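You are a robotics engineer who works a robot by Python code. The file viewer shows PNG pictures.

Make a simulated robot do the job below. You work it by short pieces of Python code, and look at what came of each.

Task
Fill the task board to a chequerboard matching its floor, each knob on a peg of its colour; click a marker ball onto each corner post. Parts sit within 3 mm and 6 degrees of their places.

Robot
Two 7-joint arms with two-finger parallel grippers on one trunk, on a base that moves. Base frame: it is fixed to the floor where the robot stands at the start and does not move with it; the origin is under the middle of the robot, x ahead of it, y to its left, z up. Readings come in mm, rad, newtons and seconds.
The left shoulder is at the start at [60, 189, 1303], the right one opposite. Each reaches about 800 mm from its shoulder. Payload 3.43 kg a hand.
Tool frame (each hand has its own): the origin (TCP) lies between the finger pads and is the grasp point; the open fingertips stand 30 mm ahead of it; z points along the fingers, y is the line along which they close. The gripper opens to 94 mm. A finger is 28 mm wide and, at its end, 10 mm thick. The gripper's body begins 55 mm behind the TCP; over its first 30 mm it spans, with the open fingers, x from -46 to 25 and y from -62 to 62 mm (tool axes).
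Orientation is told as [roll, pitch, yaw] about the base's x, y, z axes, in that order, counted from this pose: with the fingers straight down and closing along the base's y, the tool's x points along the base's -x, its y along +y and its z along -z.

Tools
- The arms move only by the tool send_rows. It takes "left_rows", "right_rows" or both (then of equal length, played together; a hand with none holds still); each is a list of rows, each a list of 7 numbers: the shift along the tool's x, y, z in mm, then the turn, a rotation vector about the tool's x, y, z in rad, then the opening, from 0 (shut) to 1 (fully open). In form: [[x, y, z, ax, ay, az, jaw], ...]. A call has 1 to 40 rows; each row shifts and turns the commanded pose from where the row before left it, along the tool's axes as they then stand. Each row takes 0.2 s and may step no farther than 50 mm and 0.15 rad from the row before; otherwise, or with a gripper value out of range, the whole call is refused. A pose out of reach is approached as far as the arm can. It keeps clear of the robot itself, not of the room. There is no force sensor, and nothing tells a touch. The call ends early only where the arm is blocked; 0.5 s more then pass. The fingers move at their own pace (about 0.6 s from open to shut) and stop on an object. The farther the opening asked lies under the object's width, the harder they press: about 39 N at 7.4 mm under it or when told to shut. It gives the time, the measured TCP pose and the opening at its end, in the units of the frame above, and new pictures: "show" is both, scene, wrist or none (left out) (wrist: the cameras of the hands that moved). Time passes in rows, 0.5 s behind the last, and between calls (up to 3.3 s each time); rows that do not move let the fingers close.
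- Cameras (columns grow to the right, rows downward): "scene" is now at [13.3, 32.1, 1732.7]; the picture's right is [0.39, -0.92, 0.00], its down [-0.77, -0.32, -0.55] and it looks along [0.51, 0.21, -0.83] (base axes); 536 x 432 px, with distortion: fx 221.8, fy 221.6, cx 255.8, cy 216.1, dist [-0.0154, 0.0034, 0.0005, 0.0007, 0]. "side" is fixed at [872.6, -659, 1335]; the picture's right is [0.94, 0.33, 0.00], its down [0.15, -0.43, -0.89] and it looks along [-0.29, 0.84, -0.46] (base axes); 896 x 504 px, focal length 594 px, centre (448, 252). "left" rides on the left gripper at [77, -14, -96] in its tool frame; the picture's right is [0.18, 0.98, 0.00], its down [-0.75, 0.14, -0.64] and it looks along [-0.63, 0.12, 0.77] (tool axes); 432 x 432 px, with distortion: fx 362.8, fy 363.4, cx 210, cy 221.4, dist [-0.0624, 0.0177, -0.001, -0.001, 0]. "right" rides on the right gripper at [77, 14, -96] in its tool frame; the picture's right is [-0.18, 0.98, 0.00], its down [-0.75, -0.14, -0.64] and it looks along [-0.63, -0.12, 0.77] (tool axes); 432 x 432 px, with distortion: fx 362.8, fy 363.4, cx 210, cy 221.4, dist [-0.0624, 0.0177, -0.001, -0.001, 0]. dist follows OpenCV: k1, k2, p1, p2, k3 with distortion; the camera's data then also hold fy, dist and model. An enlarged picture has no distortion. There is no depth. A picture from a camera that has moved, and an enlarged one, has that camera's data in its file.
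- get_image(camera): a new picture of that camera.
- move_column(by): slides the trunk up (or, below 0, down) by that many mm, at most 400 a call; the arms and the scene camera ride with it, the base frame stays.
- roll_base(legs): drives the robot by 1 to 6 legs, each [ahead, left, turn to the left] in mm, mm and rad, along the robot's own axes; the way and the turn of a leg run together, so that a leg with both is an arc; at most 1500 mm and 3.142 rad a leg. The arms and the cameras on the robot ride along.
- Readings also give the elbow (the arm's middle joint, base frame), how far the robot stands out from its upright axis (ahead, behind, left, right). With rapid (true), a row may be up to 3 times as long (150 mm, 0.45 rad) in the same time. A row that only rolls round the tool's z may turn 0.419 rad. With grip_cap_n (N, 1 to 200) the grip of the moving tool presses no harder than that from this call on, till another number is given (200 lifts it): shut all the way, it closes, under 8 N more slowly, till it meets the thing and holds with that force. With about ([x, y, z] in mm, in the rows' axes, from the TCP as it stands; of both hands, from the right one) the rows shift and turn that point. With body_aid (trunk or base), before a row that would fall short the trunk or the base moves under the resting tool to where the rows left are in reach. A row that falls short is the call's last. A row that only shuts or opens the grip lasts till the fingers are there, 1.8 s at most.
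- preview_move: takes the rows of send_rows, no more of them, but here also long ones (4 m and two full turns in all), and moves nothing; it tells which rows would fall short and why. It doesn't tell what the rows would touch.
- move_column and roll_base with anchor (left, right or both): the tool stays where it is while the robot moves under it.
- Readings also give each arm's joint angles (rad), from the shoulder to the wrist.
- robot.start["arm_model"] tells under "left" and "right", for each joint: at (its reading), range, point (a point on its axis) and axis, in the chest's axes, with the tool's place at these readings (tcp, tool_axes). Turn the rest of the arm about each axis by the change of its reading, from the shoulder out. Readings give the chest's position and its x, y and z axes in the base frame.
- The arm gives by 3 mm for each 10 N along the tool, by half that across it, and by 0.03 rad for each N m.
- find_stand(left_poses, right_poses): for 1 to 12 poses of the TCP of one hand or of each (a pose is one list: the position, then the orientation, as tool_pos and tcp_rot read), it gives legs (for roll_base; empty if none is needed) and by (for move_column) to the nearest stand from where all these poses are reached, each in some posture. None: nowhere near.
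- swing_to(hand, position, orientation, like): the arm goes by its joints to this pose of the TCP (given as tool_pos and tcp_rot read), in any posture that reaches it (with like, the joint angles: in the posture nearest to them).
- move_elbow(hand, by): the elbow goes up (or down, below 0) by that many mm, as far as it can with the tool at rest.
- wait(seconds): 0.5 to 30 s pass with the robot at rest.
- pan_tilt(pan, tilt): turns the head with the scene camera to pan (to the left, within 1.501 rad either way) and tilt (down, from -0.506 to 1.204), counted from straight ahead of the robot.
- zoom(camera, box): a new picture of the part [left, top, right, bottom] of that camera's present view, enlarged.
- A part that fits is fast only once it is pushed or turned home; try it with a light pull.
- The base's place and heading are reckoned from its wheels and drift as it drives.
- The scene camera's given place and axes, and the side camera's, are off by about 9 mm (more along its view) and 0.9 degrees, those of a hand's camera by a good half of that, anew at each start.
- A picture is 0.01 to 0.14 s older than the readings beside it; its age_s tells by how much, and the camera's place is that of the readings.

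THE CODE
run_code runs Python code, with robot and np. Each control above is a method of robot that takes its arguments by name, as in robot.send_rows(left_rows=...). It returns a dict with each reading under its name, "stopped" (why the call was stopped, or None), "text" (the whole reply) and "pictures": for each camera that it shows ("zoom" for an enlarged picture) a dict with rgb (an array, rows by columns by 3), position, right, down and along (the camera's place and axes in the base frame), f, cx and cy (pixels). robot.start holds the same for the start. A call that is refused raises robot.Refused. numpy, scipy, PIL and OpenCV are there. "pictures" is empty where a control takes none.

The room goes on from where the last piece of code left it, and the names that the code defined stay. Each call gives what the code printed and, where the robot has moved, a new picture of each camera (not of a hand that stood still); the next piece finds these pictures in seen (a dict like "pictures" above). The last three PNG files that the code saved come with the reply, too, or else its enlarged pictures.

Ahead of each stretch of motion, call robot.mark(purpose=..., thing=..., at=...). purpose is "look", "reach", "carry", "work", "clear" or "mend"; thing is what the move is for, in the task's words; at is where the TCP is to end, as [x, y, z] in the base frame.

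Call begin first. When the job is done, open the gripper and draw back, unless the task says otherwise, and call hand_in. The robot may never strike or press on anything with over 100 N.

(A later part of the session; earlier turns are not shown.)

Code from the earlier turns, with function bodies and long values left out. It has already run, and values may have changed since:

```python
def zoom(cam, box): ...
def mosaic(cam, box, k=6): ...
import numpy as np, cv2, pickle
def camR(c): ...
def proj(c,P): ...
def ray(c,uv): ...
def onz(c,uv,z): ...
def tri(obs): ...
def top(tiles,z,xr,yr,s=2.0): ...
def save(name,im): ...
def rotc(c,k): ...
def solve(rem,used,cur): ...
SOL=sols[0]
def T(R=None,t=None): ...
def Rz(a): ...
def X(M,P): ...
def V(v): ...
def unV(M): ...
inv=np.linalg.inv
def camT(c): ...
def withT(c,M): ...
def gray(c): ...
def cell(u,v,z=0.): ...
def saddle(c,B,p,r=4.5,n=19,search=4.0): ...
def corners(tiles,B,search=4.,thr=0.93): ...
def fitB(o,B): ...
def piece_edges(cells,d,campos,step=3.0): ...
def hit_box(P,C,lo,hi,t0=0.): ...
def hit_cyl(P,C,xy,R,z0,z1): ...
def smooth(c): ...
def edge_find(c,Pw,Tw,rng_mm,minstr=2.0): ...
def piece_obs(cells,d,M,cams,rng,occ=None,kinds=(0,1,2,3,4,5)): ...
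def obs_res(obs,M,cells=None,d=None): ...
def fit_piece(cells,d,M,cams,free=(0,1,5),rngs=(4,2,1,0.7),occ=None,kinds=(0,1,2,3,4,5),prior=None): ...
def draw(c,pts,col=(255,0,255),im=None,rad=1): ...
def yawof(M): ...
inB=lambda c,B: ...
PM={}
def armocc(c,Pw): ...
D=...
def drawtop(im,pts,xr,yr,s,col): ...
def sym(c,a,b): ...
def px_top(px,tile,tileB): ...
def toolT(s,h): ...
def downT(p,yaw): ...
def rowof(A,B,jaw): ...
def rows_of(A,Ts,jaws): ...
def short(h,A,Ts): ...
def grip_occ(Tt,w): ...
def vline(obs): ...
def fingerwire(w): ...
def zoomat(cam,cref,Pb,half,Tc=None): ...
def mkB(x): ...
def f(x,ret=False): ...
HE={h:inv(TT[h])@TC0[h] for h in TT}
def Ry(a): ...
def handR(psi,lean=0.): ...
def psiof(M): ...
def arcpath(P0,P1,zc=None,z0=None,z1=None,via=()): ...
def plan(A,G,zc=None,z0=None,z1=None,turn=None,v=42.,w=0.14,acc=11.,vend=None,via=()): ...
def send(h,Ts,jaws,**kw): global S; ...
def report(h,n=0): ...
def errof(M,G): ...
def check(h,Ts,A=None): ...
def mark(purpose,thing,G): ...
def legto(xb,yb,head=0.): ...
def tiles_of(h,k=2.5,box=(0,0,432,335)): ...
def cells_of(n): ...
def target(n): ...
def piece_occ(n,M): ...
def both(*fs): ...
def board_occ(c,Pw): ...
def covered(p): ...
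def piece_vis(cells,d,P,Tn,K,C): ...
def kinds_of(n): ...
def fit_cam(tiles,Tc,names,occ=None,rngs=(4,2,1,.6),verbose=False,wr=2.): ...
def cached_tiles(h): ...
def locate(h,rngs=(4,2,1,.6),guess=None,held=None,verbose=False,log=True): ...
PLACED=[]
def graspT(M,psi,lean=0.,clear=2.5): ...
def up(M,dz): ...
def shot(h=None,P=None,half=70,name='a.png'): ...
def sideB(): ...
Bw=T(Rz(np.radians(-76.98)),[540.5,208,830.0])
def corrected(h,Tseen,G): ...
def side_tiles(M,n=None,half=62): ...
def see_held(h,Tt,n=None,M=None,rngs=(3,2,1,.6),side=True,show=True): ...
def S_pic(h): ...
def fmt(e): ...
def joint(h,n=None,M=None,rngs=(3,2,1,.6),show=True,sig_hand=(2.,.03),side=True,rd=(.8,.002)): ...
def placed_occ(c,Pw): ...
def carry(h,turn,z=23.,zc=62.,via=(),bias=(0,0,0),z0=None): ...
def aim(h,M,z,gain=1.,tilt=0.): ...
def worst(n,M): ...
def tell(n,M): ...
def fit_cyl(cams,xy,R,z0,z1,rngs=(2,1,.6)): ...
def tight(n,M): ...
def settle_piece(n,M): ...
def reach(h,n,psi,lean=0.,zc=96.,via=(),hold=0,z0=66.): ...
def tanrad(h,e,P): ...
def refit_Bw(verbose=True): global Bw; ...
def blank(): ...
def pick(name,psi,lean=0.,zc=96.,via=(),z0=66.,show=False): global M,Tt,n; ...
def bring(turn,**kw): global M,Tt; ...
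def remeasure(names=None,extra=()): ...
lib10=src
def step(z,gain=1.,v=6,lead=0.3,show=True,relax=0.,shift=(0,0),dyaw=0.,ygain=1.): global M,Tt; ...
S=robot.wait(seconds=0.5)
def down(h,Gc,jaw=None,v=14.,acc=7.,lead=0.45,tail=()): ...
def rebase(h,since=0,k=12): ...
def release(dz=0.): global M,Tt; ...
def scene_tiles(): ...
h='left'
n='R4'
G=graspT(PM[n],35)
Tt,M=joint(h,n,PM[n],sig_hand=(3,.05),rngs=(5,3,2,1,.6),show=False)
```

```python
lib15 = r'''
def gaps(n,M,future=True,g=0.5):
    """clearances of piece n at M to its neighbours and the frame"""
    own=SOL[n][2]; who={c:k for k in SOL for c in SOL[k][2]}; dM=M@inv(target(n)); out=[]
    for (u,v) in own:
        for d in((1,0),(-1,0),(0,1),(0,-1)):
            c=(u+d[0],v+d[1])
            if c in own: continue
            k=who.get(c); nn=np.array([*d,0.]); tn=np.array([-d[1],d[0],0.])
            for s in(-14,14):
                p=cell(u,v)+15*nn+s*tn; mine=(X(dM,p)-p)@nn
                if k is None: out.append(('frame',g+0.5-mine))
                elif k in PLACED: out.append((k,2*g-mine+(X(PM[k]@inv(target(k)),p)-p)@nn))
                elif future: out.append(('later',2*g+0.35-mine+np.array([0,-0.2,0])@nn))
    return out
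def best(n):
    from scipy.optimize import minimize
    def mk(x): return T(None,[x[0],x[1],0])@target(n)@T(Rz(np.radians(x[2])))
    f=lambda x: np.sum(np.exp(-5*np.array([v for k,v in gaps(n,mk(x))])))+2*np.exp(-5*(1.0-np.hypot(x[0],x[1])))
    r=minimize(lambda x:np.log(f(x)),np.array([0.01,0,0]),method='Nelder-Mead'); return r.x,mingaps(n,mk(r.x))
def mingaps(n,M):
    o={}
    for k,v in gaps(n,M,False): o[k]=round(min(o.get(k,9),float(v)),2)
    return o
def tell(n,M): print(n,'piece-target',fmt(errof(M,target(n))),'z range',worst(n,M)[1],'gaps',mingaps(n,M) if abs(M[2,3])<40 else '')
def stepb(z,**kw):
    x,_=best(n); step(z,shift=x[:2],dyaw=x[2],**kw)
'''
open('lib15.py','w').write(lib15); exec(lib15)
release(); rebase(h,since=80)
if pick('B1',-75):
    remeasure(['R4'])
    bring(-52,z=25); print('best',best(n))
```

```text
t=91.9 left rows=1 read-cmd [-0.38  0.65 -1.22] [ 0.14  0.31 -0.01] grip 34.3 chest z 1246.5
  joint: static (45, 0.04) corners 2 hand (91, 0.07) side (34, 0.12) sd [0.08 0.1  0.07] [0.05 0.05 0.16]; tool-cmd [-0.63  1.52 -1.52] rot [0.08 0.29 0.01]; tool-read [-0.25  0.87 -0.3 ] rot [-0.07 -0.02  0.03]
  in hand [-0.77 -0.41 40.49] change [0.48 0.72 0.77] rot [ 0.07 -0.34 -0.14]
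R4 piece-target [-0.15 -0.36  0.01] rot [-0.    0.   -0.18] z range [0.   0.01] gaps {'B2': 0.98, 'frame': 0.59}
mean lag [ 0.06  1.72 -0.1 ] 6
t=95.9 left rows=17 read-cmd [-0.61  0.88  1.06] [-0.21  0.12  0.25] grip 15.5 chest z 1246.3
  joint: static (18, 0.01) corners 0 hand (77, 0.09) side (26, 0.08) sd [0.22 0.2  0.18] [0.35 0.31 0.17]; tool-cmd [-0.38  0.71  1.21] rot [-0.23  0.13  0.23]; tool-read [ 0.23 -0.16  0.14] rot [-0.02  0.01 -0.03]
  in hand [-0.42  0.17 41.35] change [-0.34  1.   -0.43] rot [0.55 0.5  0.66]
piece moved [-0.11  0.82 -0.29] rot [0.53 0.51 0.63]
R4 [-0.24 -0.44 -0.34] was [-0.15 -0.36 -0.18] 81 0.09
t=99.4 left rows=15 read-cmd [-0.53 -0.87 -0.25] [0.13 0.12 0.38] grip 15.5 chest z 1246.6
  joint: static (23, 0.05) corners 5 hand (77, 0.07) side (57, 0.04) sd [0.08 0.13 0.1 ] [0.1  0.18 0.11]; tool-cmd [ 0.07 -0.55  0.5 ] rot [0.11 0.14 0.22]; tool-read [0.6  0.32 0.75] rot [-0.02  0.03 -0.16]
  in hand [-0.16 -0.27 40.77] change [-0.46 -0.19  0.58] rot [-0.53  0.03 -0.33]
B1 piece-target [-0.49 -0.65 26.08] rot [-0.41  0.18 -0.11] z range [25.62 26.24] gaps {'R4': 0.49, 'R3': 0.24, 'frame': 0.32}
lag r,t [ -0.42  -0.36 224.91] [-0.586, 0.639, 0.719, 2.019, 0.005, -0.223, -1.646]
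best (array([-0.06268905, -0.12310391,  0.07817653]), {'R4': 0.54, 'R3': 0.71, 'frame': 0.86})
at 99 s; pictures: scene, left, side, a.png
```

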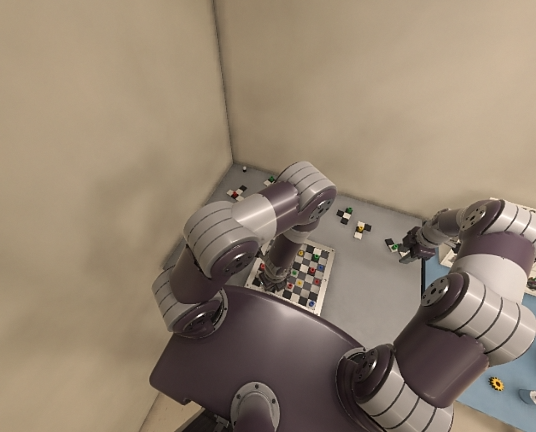

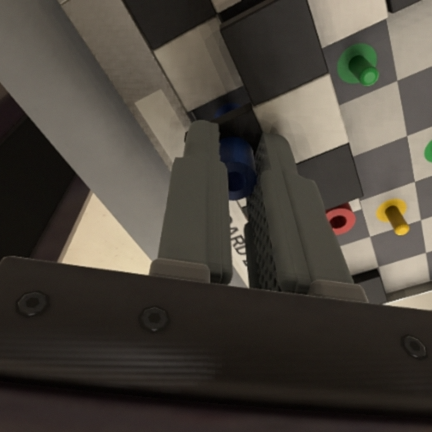

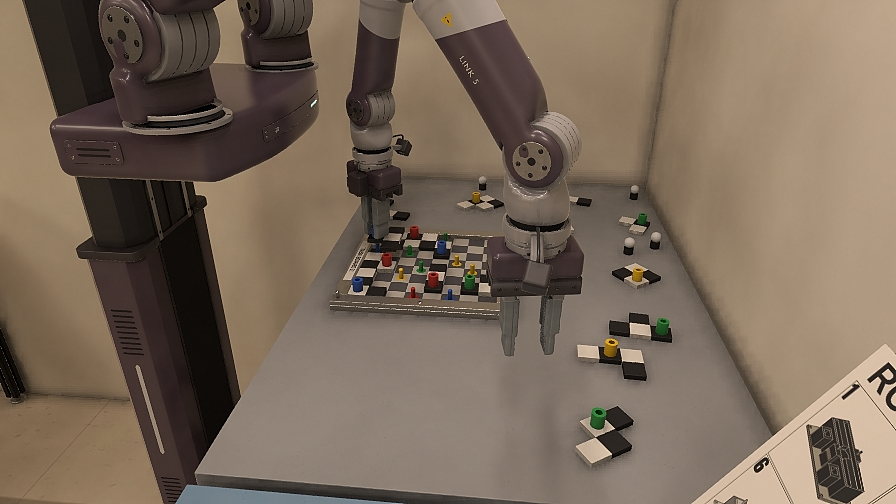

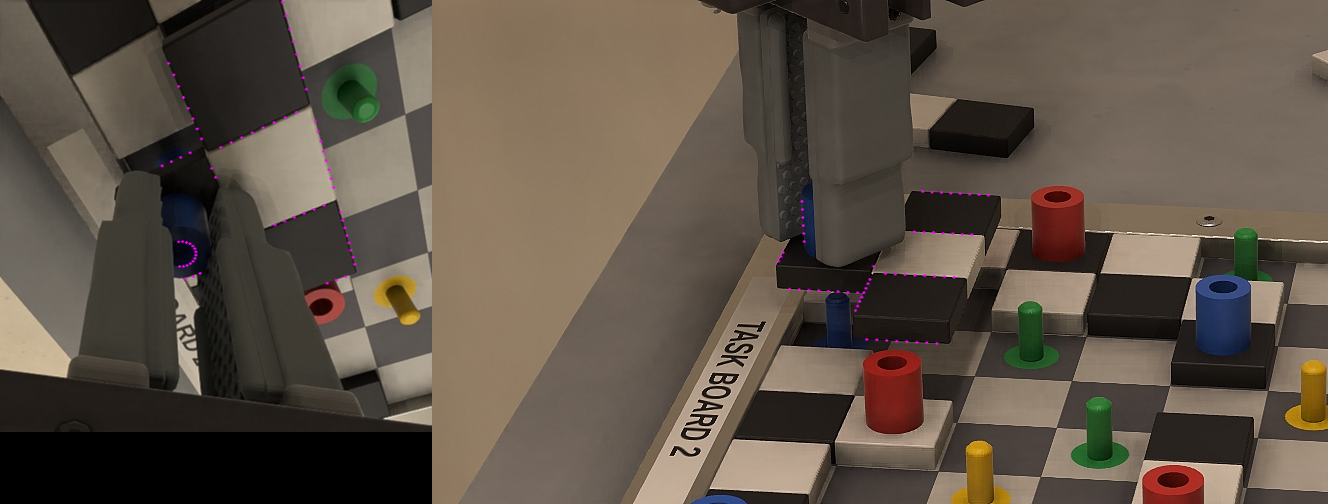

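```python
stepb(10.5,gain=1.,relax=0.5,v=4,lead=0.15)
```

```text
t=100.9 left rows=6 read-cmd [ 0.47  0.28 -0.57] [0.13 0.12 0.19] grip 15.5 chest z 1246.6
  joint: static (21, 0.05) corners 3 hand (77, 0.07) side (50, 0.07) sd [0.09 0.1  0.1 ] [0.11 0.15 0.11]; tool-cmd [0.42 0.24 0.96] rot [0.11 0.15 0.12]; tool-read [-0.05 -0.05  1.53] rot [-0.02  0.03 -0.07]
  in hand [-0.17 -0.28 40.73] change [-0.01 -0.01  0.04] rot [-0.05  0.03 -0.04]
B1 piece-target [ 0.31  0.38 11.  ] rot [-0.46  0.21 -0.06] z range [10.47 11.17] gaps {'R4': 0.21, 'R3': 0.12, 'frame': 1.36}
   cmd move r,t [  0.47  -0.24 226.13] done r,t [ 1.3 -0.1] lag r,t [ 0.43 -0.22] [-0.586, 0.693, 0.73, 1.972, 0.005, -0.239, -1.646]
at 101 s; pictures: scene, left, side, a.png
```

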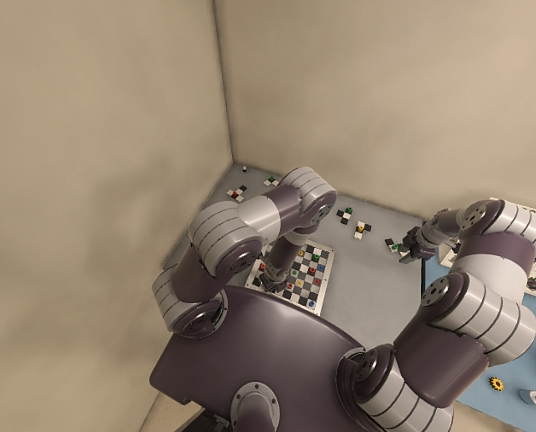

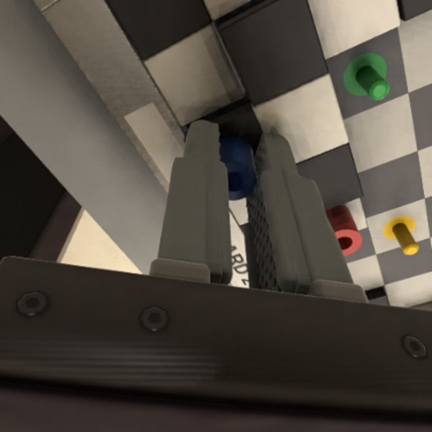

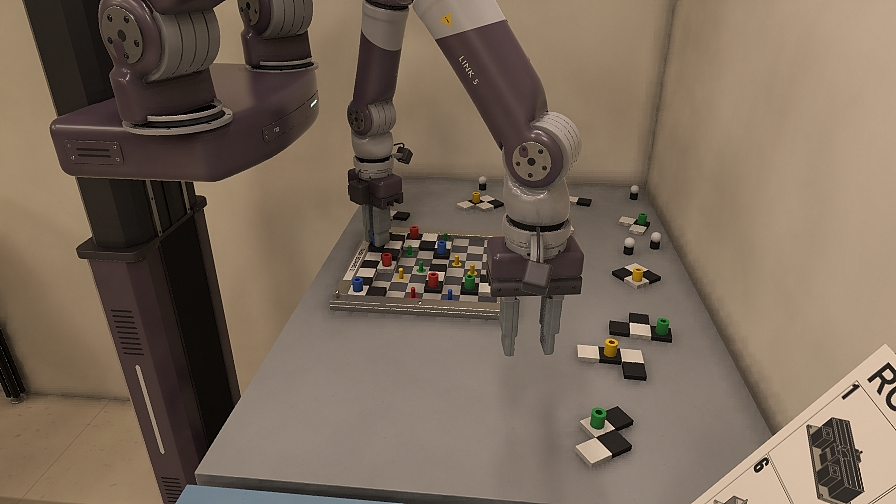

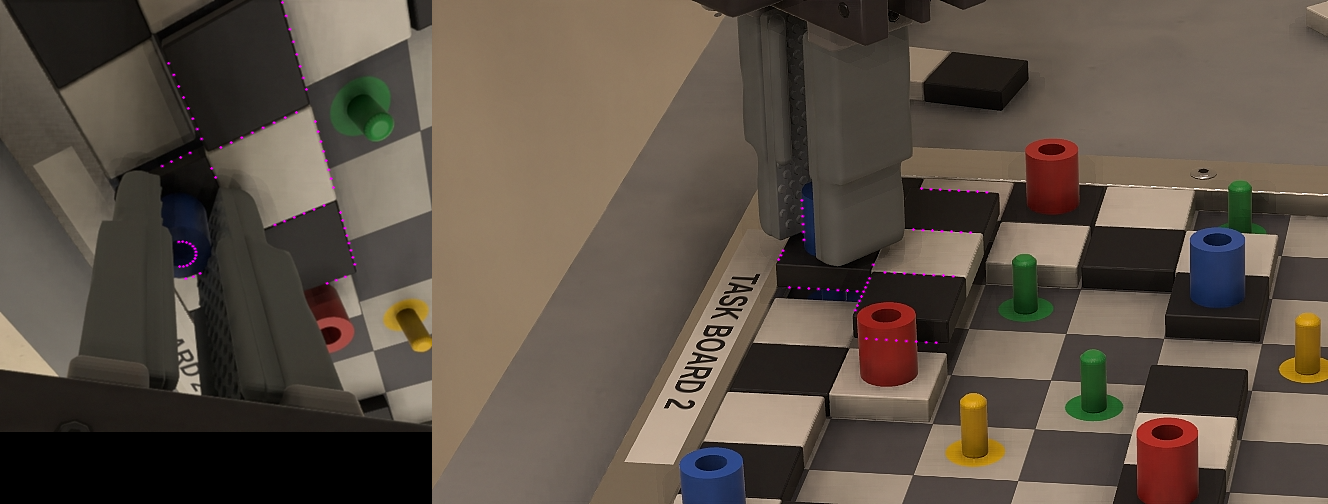

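```python
stepb(0.3,gain=1.,v=3,lead=0.1)
```

```text
t=102.0 left rows=5 read-cmd [0.65 0.42 1.02] [0.22 0.05 0.05] grip 15.5 chest z 1246.7
  joint: static (19, 0.04) corners 1 hand (55, 0.11) side (18, 0.03) sd [0.11 0.08 0.12] [0.09 0.12 0.09]; tool-cmd [ 0.36 -0.15  1.04] rot [ 0.2  0.1 -0. ]; tool-read [-0.3  -0.57  0.01] rot [-0.01  0.05 -0.05]
  in hand [-0.16 -0.27 40.73] change [0.   0.02 0.  ] rot [-0.  0.  0.]
B1 piece-target [-0.09 -0.43  0.38] rot [-0.37  0.16 -0.04] z range [-0.03  0.52] gaps {'R4': 0.6, 'R3': 0.66, 'frame': 0.56}
   cmd move r,t [ -0.62   0.04 225.25] done r,t [-0.89 -0.11] lag r,t [ 0.07 -0.38] [-0.588, 0.728, 0.744, 1.944, 0.007, -0.264, -1.644]
at 102 s; pictures: scene, left, side, a.png
```

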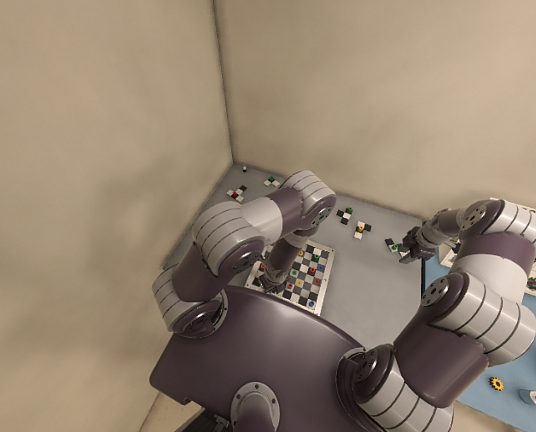

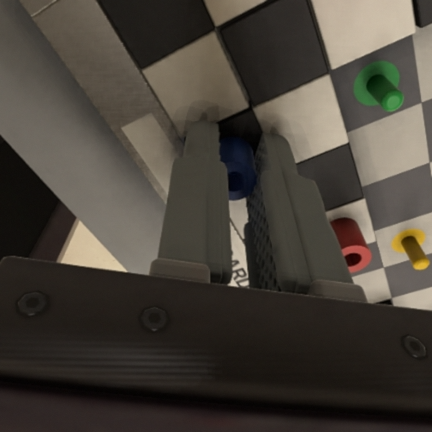

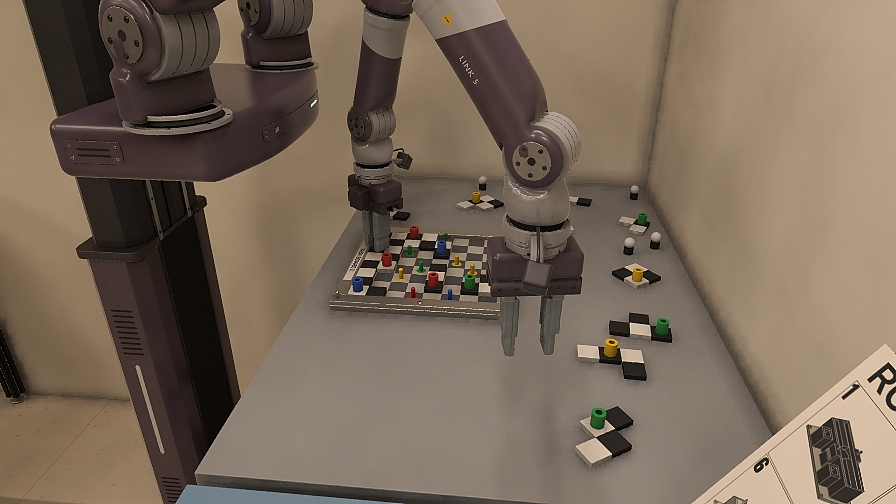

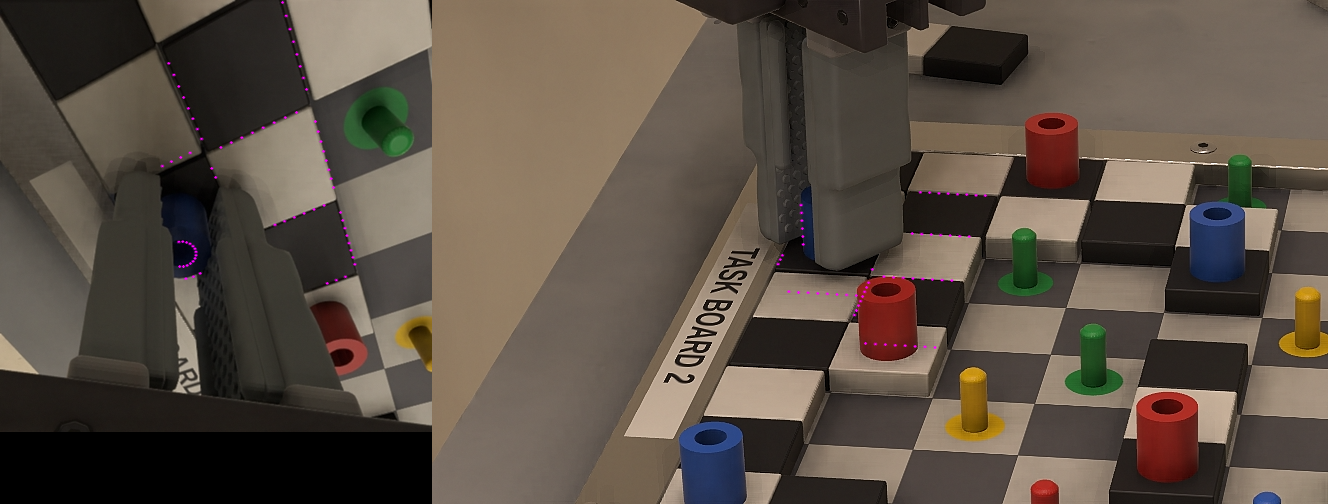

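```python
release()
if pick('B4',-85):
    remeasure(['B1','R4'])
    bring(10,z=25); print('best',best(n))
```

```text
t=102.8 left rows=1 read-cmd [-1.4  -0.03  0.72] [-0.03  0.1   0.05] grip 33.4 chest z 1246.6
  joint: static (16, 0.03) corners 0 hand (96, 0.13) side (25, 0.03) sd [0.11 0.14 0.07] [0.05 0.04 0.22]; tool-cmd [-0.49 -0.24 -0.25] rot [-0.07  0.1   0.03]; tool-read [ 0.91 -0.21 -0.98] rot [-0.04  0.01 -0.02]
  in hand [-0.81  0.46 39.8 ] change [0.97 0.19 0.92] rot [ 0.65 -0.16  0.01]
B1 piece-target [ 0.03 -0.52  0.01] rot [ 0.01 -0.   -0.  ] z range [0.01 0.02] gaps {'R4': 0.47, 'R3': 0.79, 'frame': 0.48}
t=107.0 left rows=15 read-cmd [-0.27 -1.22  0.26] [-0.17 -0.07  0.05] grip 15.0 chest z 1245.8
  joint: static (0, None) corners 0 hand (77, 0.04) side (105, 0.06) sd [0.66 0.28 0.3 ] [0.1  0.09 0.11]; tool-cmd [-0.23 -0.96  0.32] rot [-0.17 -0.05  0.01]; tool-read [0.04 0.26 0.06] rot [-0.01  0.02 -0.04]
  in hand [-1.07 -0.12 40.02] change [ 0.86 -1.37  0.11] rot [-0.02 -0.07 -0.31]
piece moved [ 0.88 -1.11  0.16] rot [-0.03 -0.05 -0.35]
B1 [-0.16 -0.39 -0.22] was [ 0.03 -0.52 -0.  ] 68 0.1
R4 [-0.22 -0.42 -0.25] was [-0.24 -0.44 -0.34] 72 0.07
t=111.3 left rows=16 read-cmd [ 0.46 -0.    1.87] [-0.03 -0.02  0.05] grip 15.0 chest z 1246.5
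  joint: static (89, 0.2) corners 0 hand (77, 0.07) side (70, 0.07) sd [0.09 0.08 0.08] [0.12 0.13 0.11]; tool-cmd [-0.22  1.04  1.36] rot [-0.02  0.01 -0.04]; tool-read [-0.68  1.04 -0.51] rot [ 0.01  0.03 -0.1 ]
  in hand [-1.05 -0.37 39.94] change [ 0.05 -0.24  0.08] rot [ 0.01  0.14 -0.48]
B4 piece-target [-0.18  0.78 26.44] rot [-0.    0.16 -0.52] z range [26.4  26.65] gaps {'R2': 2.43, 'frame': 0.09, 'G4': -0.8}
lag r,t [  0.67   0.82 435.07] [-0.679, 0.981, 0.363, 1.386, 0.002, 0.412, -0.625]
best (array([ 0.07979982, -0.22569917,  0.11403886]), {'R2': 1.17, 'frame': 0.89, 'G4': 0.7})
at 111 s; pictures: scene, left, side, a.png
```

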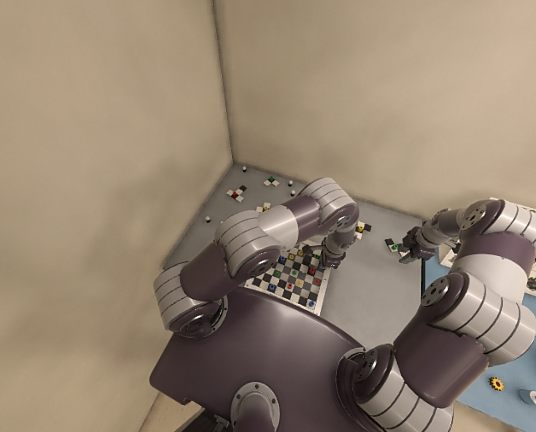

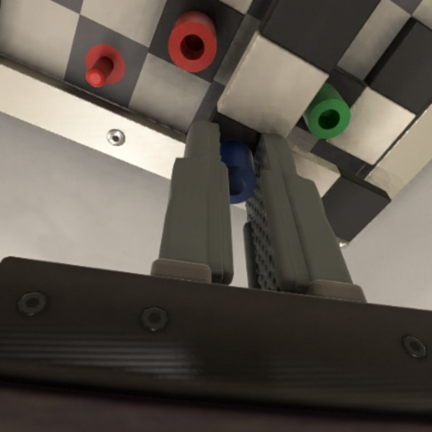

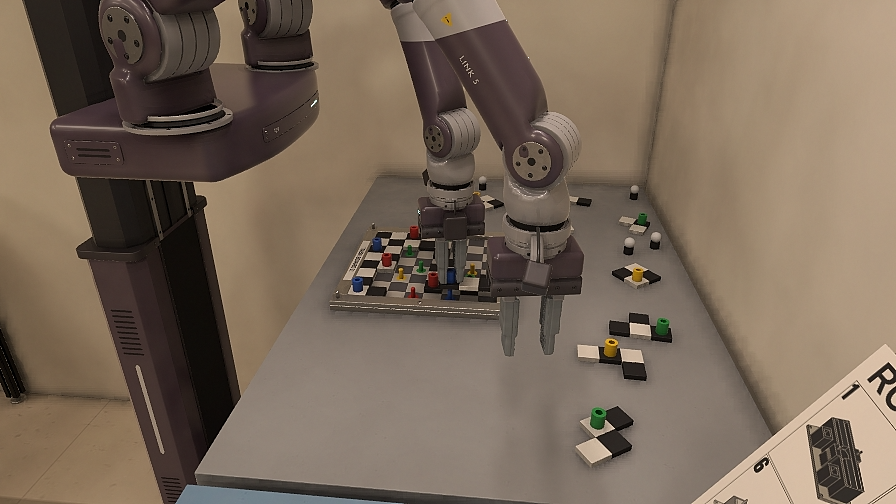

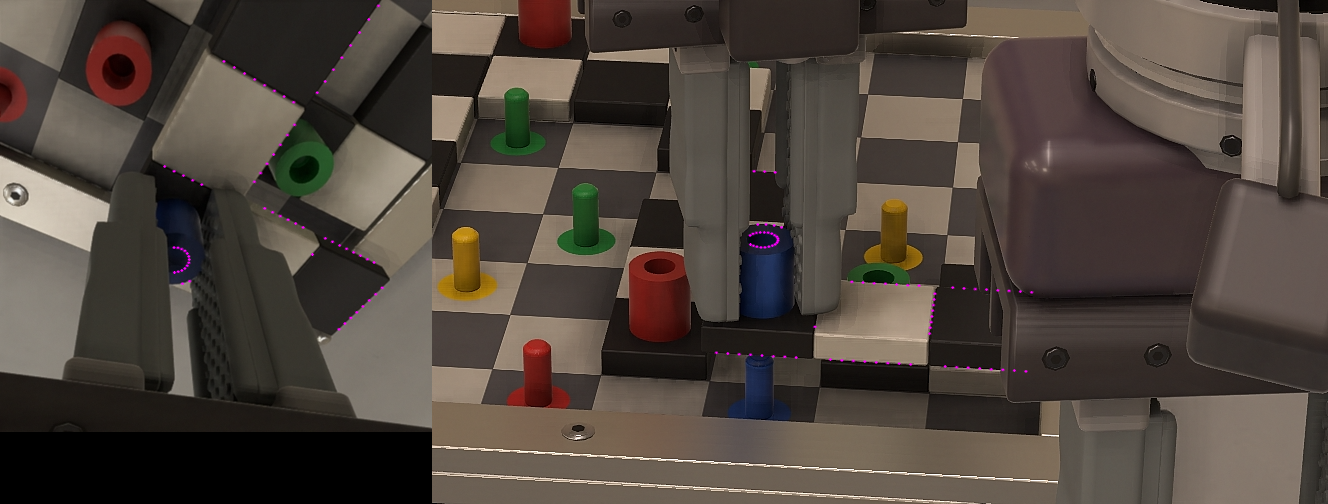

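```python
tl=[withT(c,Tt@HE[h]) for c in cached_tiles(h)]; go=grip_occ(Tt,16); oc=both(go,piece_occ(n,M),board_occ)
for k in ('R2','G4'):
    ob=piece_obs(cells_of(k),D,PM[k],tl,.8,oc,(0,3,4,5)); r=obs_res(ob,PM[k]); K=np.concatenate([o['K'] for o in ob])
    print(k,{int(a):(int((K==a).sum()),round(float(np.mean(r[K==a])),2),round(float(np.std(r[K==a])),2)) for a in np.unique(K)})
M1,i1=fit_piece(cells_of(n),D,M,tl,free=(0,1,5),rngs=(1.5,1,.6),occ=go); print('hand only',fmt(errof(M1,target(n))),i1['n'],i1['med'])
sd=side_tiles(M,n); ro=grip_occ(inv(Bw)@toolT(S,'right'),35)
M2,i2=fit_piece(cells_of(n),D,M,sd,free=(0,1,5),rngs=(1.5,1,.6),occ=both(go,ro)); print('side only',fmt(errof(M2,target(n))),i2['n'],i2['med'])
ref=withT(S_pic(h),Tt@HE[h]); ims=[]
for P in (X(M,[-35,5,7]),X(M,[0,55,7]),X(PM['R2'],[0,0,20])):
    c=zoomat(h,ref,P,26); C=X(inv(M),c['position']); Pp,Tn,K=piece_edges(cells_of(n),D,C); v=piece_vis(cells_of(n),D,Pp,Tn,K,C)&~go(c,X(M,Pp))
    im=draw(c,X(M,Pp[v]),rad=1)
    for k in ('R2','G4'):
        Pp,Tn,K=piece_edges(cells_of(k),D,X(inv(PM[k]),c['position'])); im=draw(c,X(PM[k],Pp[np.isin(K,(0,3,4))]),(0,255,255),im,1)
    ims.append(im)
save('a.png',np.hstack(ims))
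```

```text
R2 {0: (2, 0.03, 0.01), 3: (13, -0.06, 0.09), 4: (24, -0.27, 0.02), 5: (12, 0.01, 0.08)}
G4 {0: (10, -0.02, 0.03), 3: (13, 0.01, 0.08), 4: (24, -0.24, 0.05), 5: (8, 0.03, 0.08)}
hand only [-0.18  0.8  26.44] rot [-0.    0.16 -0.51] 77 0.07353587232226229
side only [-0.17  0.9  26.44] rot [-0.    0.16 -0.51] 45 0.0578435462990003
at 111 s; pictures: a.png
```

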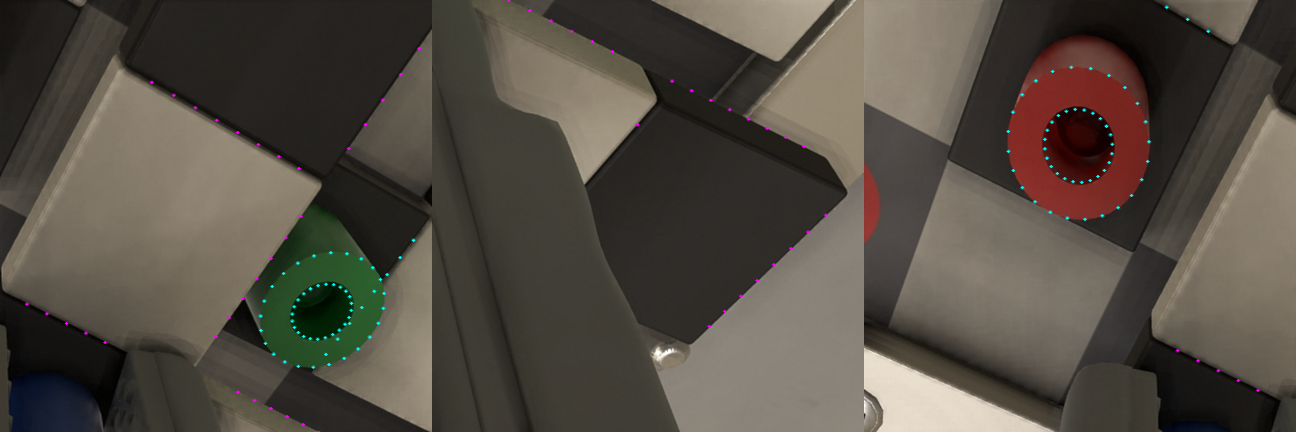

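```python
D['r']=4.3
stepb(10.5,gain=1.,relax=0.4,v=4,lead=0.15)
```

```text
t=112.7 left rows=6 read-cmd [ 1.37  1.27 -0.28] [-0.11  0.07 -0.01] grip 15.0 chest z 1246.5
  joint: static (91, 0.05) corners 1 hand (76, 0.05) side (72, 0.08) sd [0.07 0.07 0.06] [0.09 0.11 0.09]; tool-cmd [ 0.15  0.57 -0.01] rot [-0.14  0.03 -0.11]; tool-read [-1.22 -0.71  0.28] rot [-0.03 -0.04 -0.1 ]
  in hand [-1.02 -0.33 39.9 ] change [-0.04  0.04  0.04] rot [ 0.01 -0.08  0.03]
B4 piece-target [ 0.31 -0.33  9.17] rot [-0.11  0.1   0.07] z range [9.   9.33] gaps {'R2': 1.12, 'frame': 0.68, 'G4': 0.77}
   cmd move r,t [ -0.36  -0.51 434.58] done r,t [-0.56 -1.07] lag r,t [0.54 0.24] [-0.682, 1.031, 0.367, 1.349, 0.002, 0.396, -0.613]
at 113 s; pictures: scene, left, side, a.png
```

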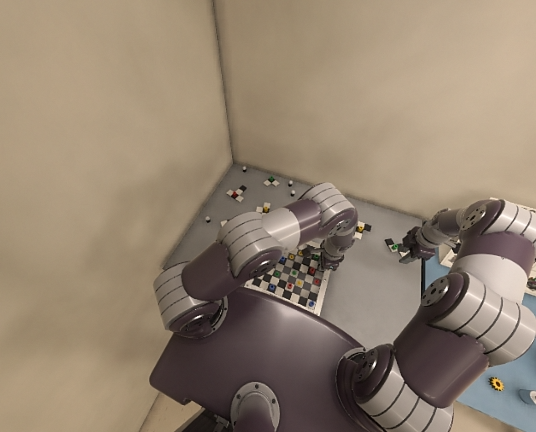

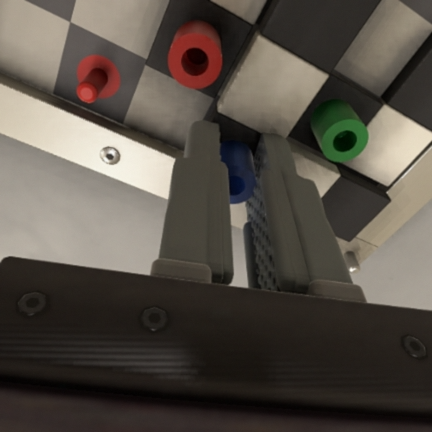

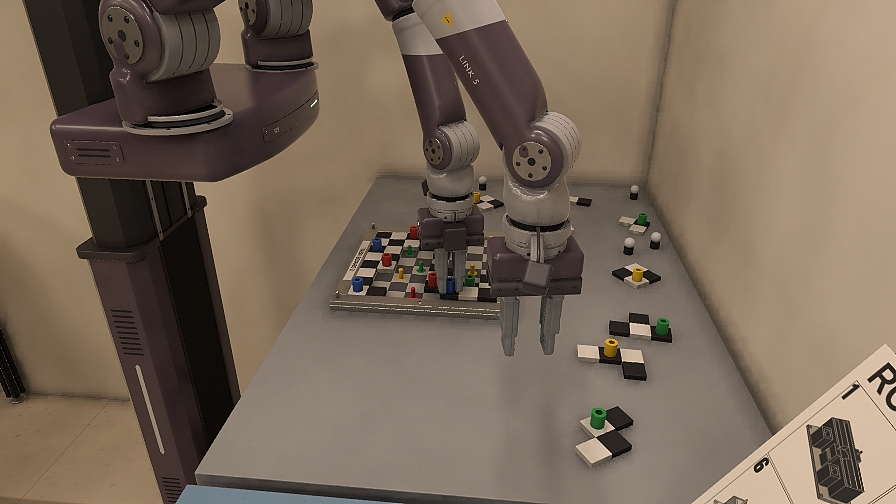

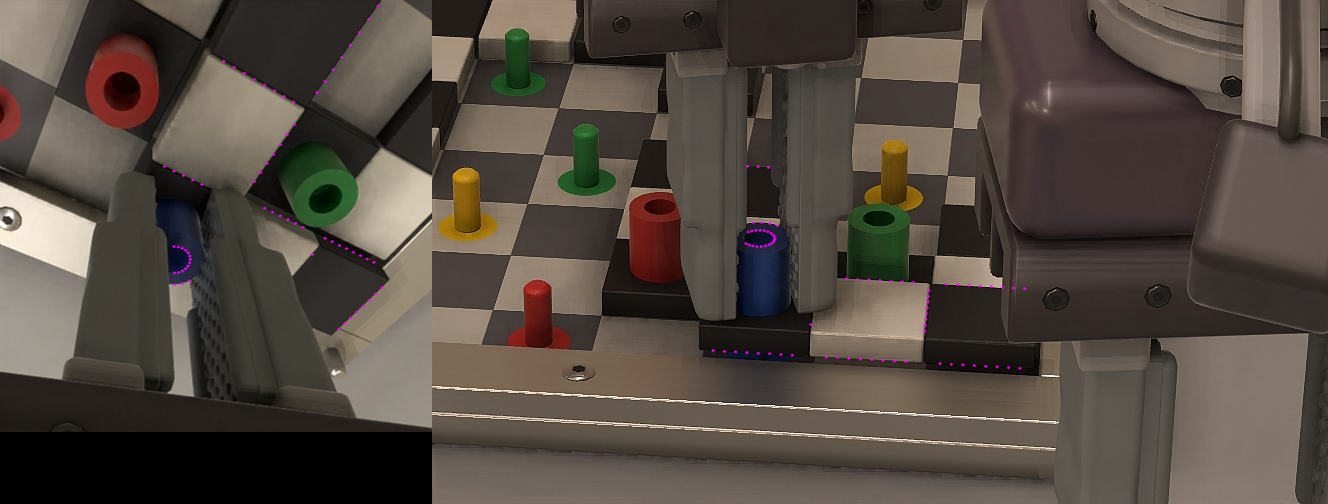

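```python
stepb(0.2,gain=0.7,v=3,lead=0.1)
```

```text
t=113.7 left rows=4 read-cmd [-0.98  0.55  0.59] [-0.08 -0.04 -0.06] grip 15.0 chest z 1246.5
  joint: static (99, 0.08) corners 1 hand (42, 0.04) side (36, 0.07) sd [0.07 0.07 0.07] [0.1  0.09 0.07]; tool-cmd [-0.03  0.34  0.97] rot [-0.08  0.   -0.21]; tool-read [ 0.95 -0.21  0.38] rot [-0.    0.04 -0.15]
  in hand [-1.02 -0.32 39.9 ] change [-0.01  0.   -0.  ] rot [-0.  0.  0.]
B4 piece-target [-0.02 -0.44  1.17] rot [-0.06  0.07  0.03] z range [1.08 1.28] gaps {'R2': 1.05, 'frame': 1.01, 'G4': 0.68}
   cmd move r,t [ -0.04   0.17 434.24] done r,t [-0.29  0.18] lag r,t [0.24 0.24] [-0.682, 1.052, 0.368, 1.335, 0.003, 0.387, -0.614]
at 114 s; pictures: scene, left, side, a.png
```

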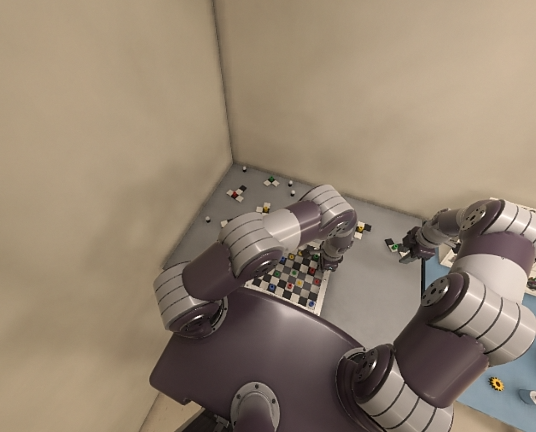

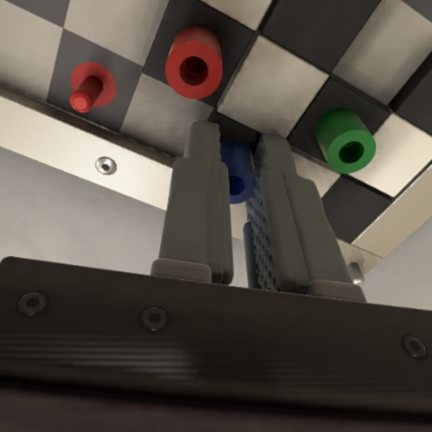

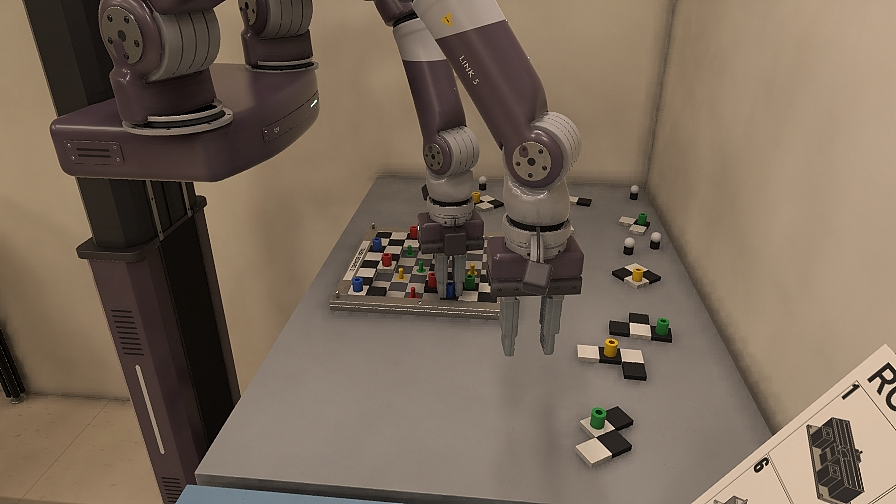

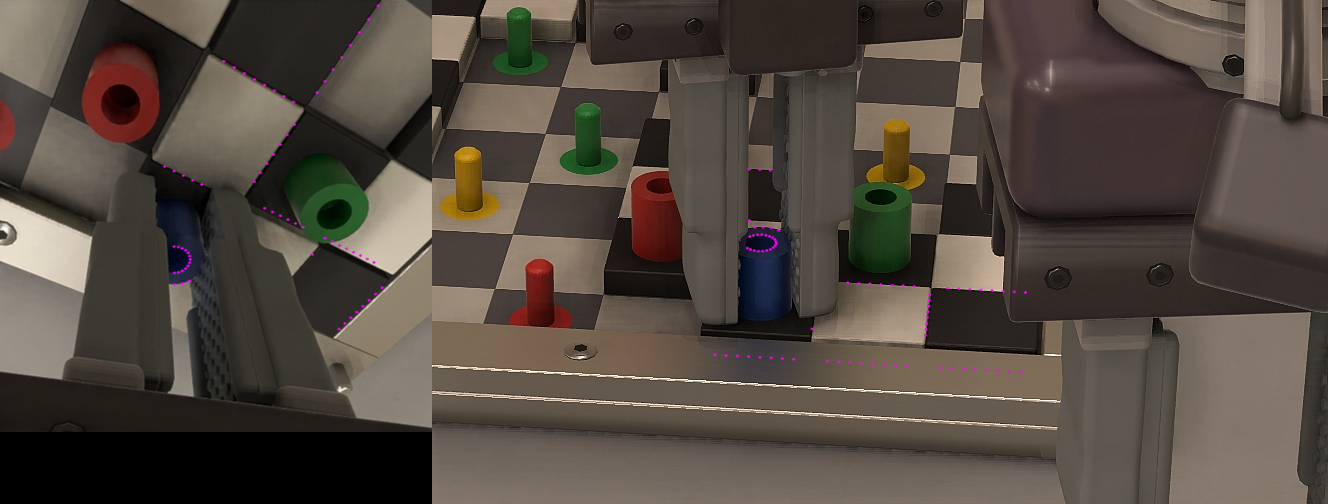

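```python
release(1.0)
if pick('Y4',-100):
    remeasure(['B4'])
    bring(48,z=25); print('best',best(n))
```

```text
t=114.4 left rows=2 read-cmd [-0.8  -0.01 -0.01] [0.04 0.17 0.4 ] grip 34.2 chest z 1246.5
  joint: static (98, 0.05) corners 1 hand (91, 0.05) side (75, 0.04) sd [0.07 0.05 0.05] [0.05 0.04 0.13]; tool-cmd [0.05 0.97 0.77] rot [0.04 0.19 0.26]; tool-read [0.86 0.98 0.78] rot [ 0.    0.02 -0.13]
  in hand [-1.05 -0.55 39.84] change [ 0.1  -0.21  0.06] rot [-0.06 -0.26 -0.54]
B4 piece-target [0.03 0.07 0.03] rot [ 0.    0.01 -0.04] z range [0.03 0.04] gaps {'R2': 1.59, 'frame': 0.91, 'G4': 0.28}
t=119.9 left rows=20 read-cmd [-0.06 -1.62 -0.14] [-0.03 -0.17  0.16] grip 15.9 chest z 1246.9
  joint: static (0, None) corners 0 hand (70, 0.02) side (113, 0.1) sd [0.57 0.48 0.29] [0.09 0.15 0.14]; tool-cmd [-0.42 -0.88 -0.04] rot [-0.06 -0.19  0.13]; tool-read [-0.36  0.73  0.1 ] rot [-0.03 -0.02 -0.03]
  in hand [-1.54 -0.43 39.47] change [ 1.5  -2.33  0.26] rot [-0.01 -0.24  0.23]
piece moved [ 1.15 -1.61  0.35] rot [-0.04 -0.26  0.2 ]
B4 [-0.07  0.11 -0.19] was [ 0.03  0.07 -0.04] 80 0.03
t=124.1 left rows=15 read-cmd [-0.59  0.79 -1.28] [ 0.12 -0.2  -0.02] grip 15.9 chest z 1250.2
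  joint: static (180, 0.07) corners 3 hand (68, 0.05) side (36, 0.05) sd [0.08 0.11 0.11] [0.21 0.23 0.13]; tool-cmd [-0.12  0.65 -0.85] rot [ 0.1  -0.15 -0.05]; tool-read [ 0.47 -0.14  0.42] rot [-0.02  0.05 -0.02]
  in hand [-1.77 -0.42 39.75] change [ 0.18  0.15 -0.28] rot [-0.11  0.04  0.07]
Y4 piece-target [ 0.16  0.88 23.87] rot [-0.01 -0.11  0.02] z range [23.78 23.95] gaps {'frame': 0.12, 'G4': -0.66, 'B4': 1.52}
lag r,t [  0.53   0.39 409.7 ] [-0.463, 0.935, 0.419, 1.461, 0.007, 0.323, -0.461]
best (array([-0.0398068 , -0.18413026, -0.00059037]), {'frame': 1.18, 'G4': 0.4, 'B4': 0.46})
at 124 s; pictures: scene, left, side, a.png
```

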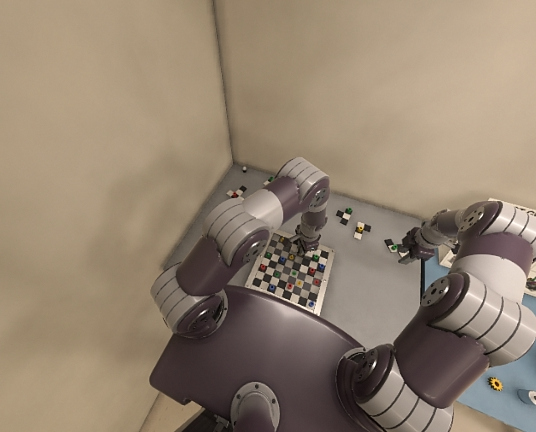

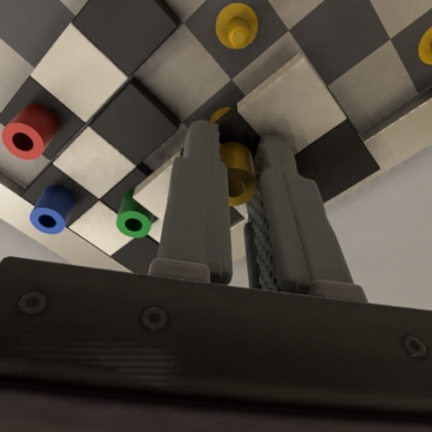

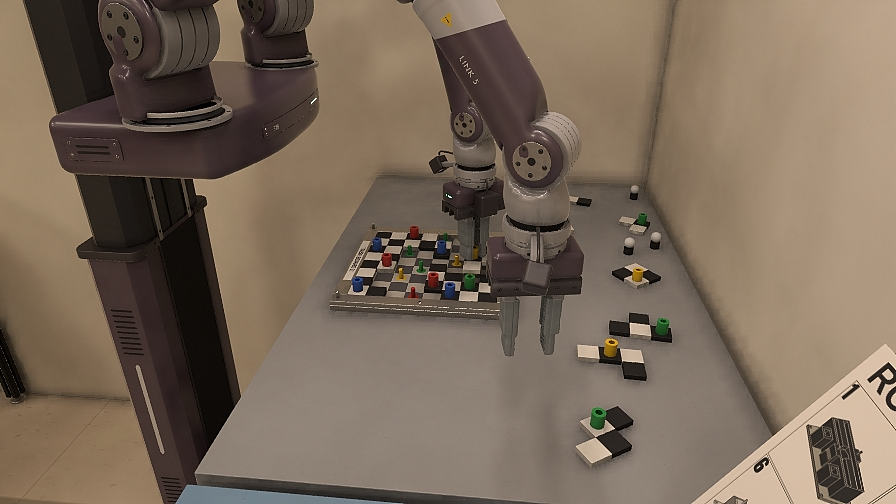

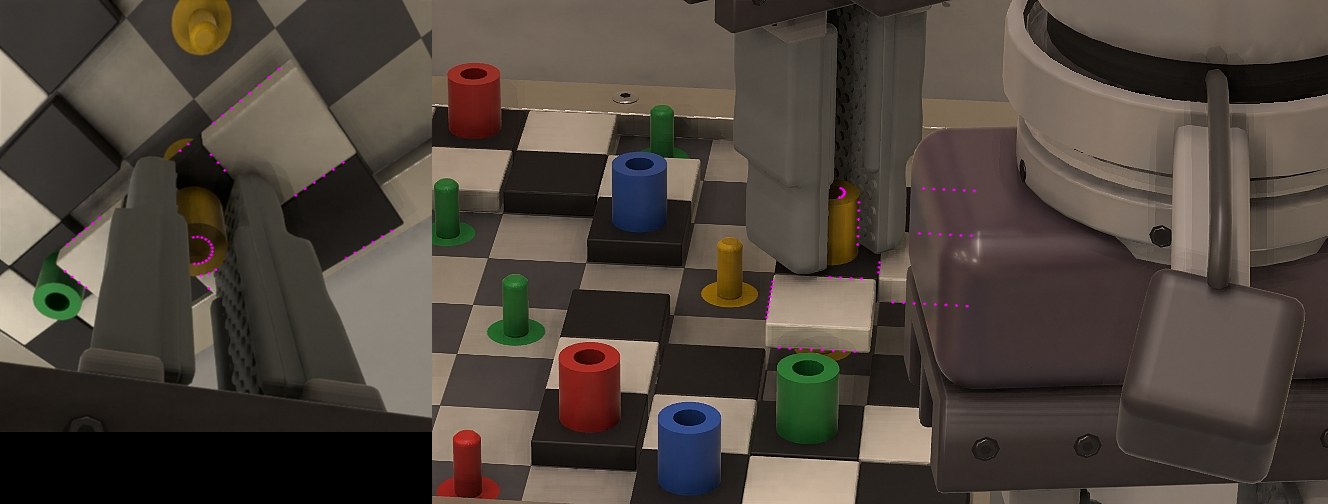

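```python
def other_occ(h):
    k='left' if h=='right' else 'right'; Ti=inv(inv(Bw)@toolT(S,k)); g=grip_occ(inv(Ti),S[k+'_grip_width']+3)
    return lambda c,P: g(c,P)|hit_box(X(Ti,P),X(Ti,c['position']),np.array([-52,-68,-135.]),np.array([35,68,-50.]))
src=lib10.replace("both(go,board_occ,placed_occ,tg))","both(go,board_occ,placed_occ,tg,other_occ(h)))"); assert src!=lib10; lib10=src; exec(lib10)
stepb(10.5,gain=1.,relax=0.3,v=4,lead=0.15)
```

```text
t=125.4 left rows=5 read-cmd [0.01 0.55 0.09] [ 0.21 -0.13 -0.  ] grip 15.9 chest z 1250.2
  joint: static (137, 0.05) corners 1 hand (69, 0.03) side (9, 0.05) sd [0.08 0.11 0.13] [0.15 0.17 0.11]; tool-cmd [-0.26 -0.04  0.98] rot [ 0.22 -0.11 -0.01]; tool-read [-0.27 -0.59  0.9 ] rot [ 0.01  0.02 -0.01]
  in hand [-1.76 -0.46 39.72] change [ 0.02 -0.04  0.04] rot [0.04 0.03 0.01]
Y4 piece-target [-0.23 -0.63 12.37] rot [ 0.15 -0.05  0.05] z range [12.3  12.51] gaps {'frame': 1.62, 'G4': 0.84, 'B4': 0.02}
   cmd move r,t [ -0.88  -0.17 407.93] done r,t [-1.53 -0.32] lag r,t [-0.15  0.21] [-0.464, 0.963, 0.426, 1.443, 0.003, 0.304, -0.457]
at 125 s; pictures: scene, left, side, a.png
```

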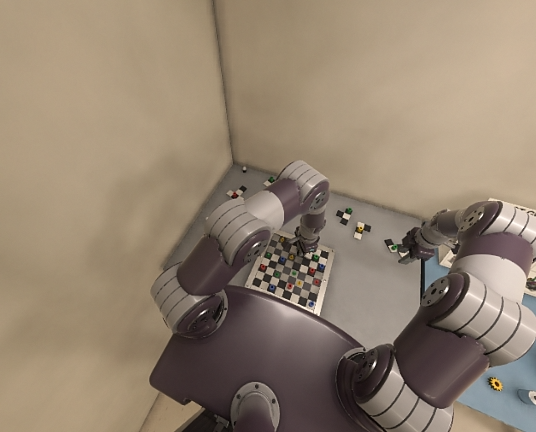

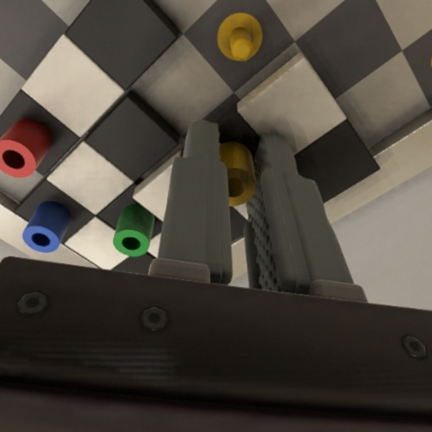

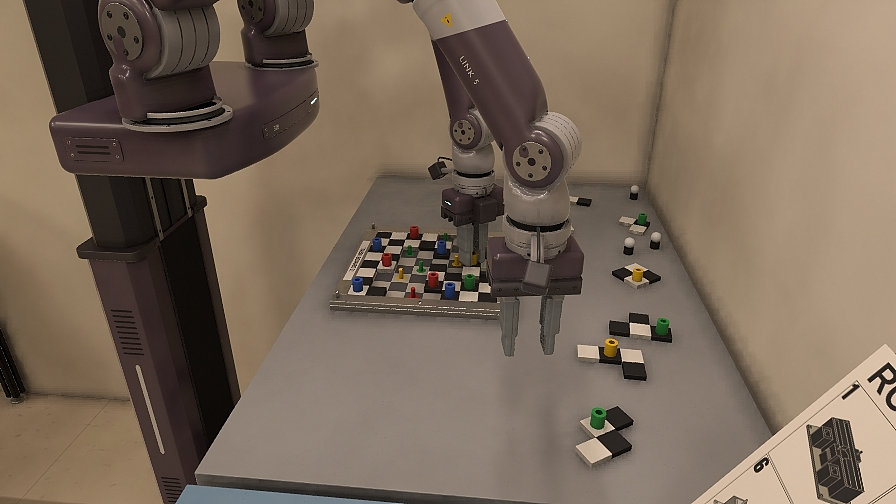

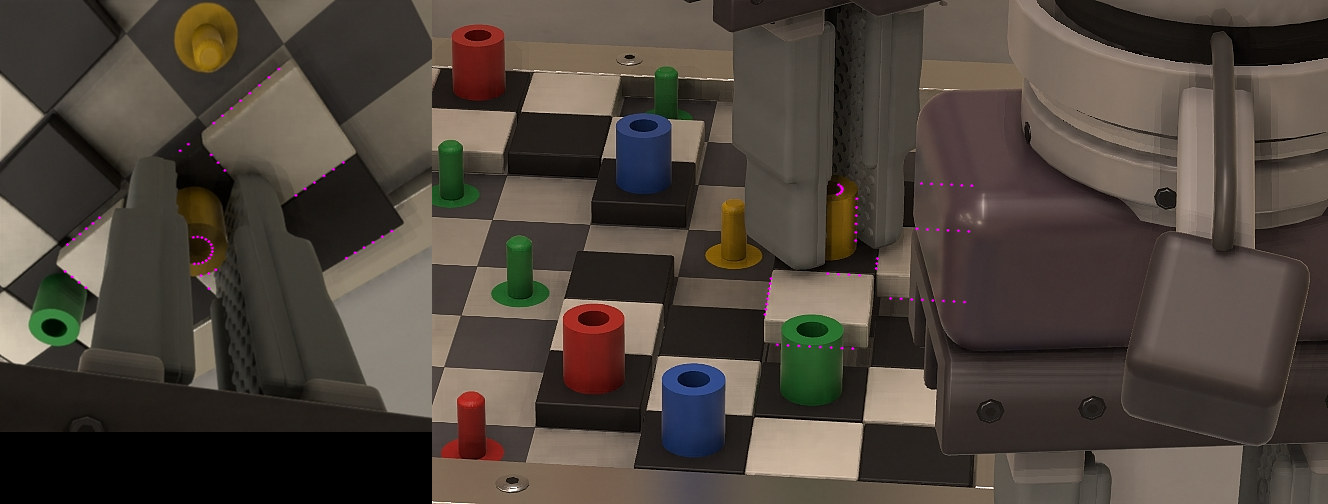

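```python
stepb(0.2,gain=1.0,v=3,lead=0.1)
```

```text
t=126.9 left rows=5 read-cmd [-0.84  0.35  0.56] [ 0.09 -0.16  0.04] grip 15.9 chest z 1250.2
  joint: static (55, 0.06) corners 1 hand (41, 0.03) side (0, None) sd [0.09 0.08 0.11] [0.1  0.11 0.07]; tool-cmd [-0.36  0.25  0.88] rot [ 0.06 -0.18 -0.01]; tool-read [ 0.48 -0.1   0.32] rot [-0.03 -0.03 -0.05]
  in hand [-1.76 -0.46 39.72] change [-0. -0.  0.] rot [-0. -0.  0.]
Y4 piece-target [-0.09 -0.    0.1 ] rot [-0.01 -0.12  0.01] z range [-0.    0.19] gaps {'frame': 1.0, 'G4': 0.22, 'B4': 0.64}
   cmd move r,t [  0.49   0.03 408.82] done r,t [0.63 0.15] lag r,t [0.07 0.43] [-0.463, 1.004, 0.426, 1.414, 0.007, 0.297, -0.461]
at 127 s; pictures: scene, left, side, a.png
```

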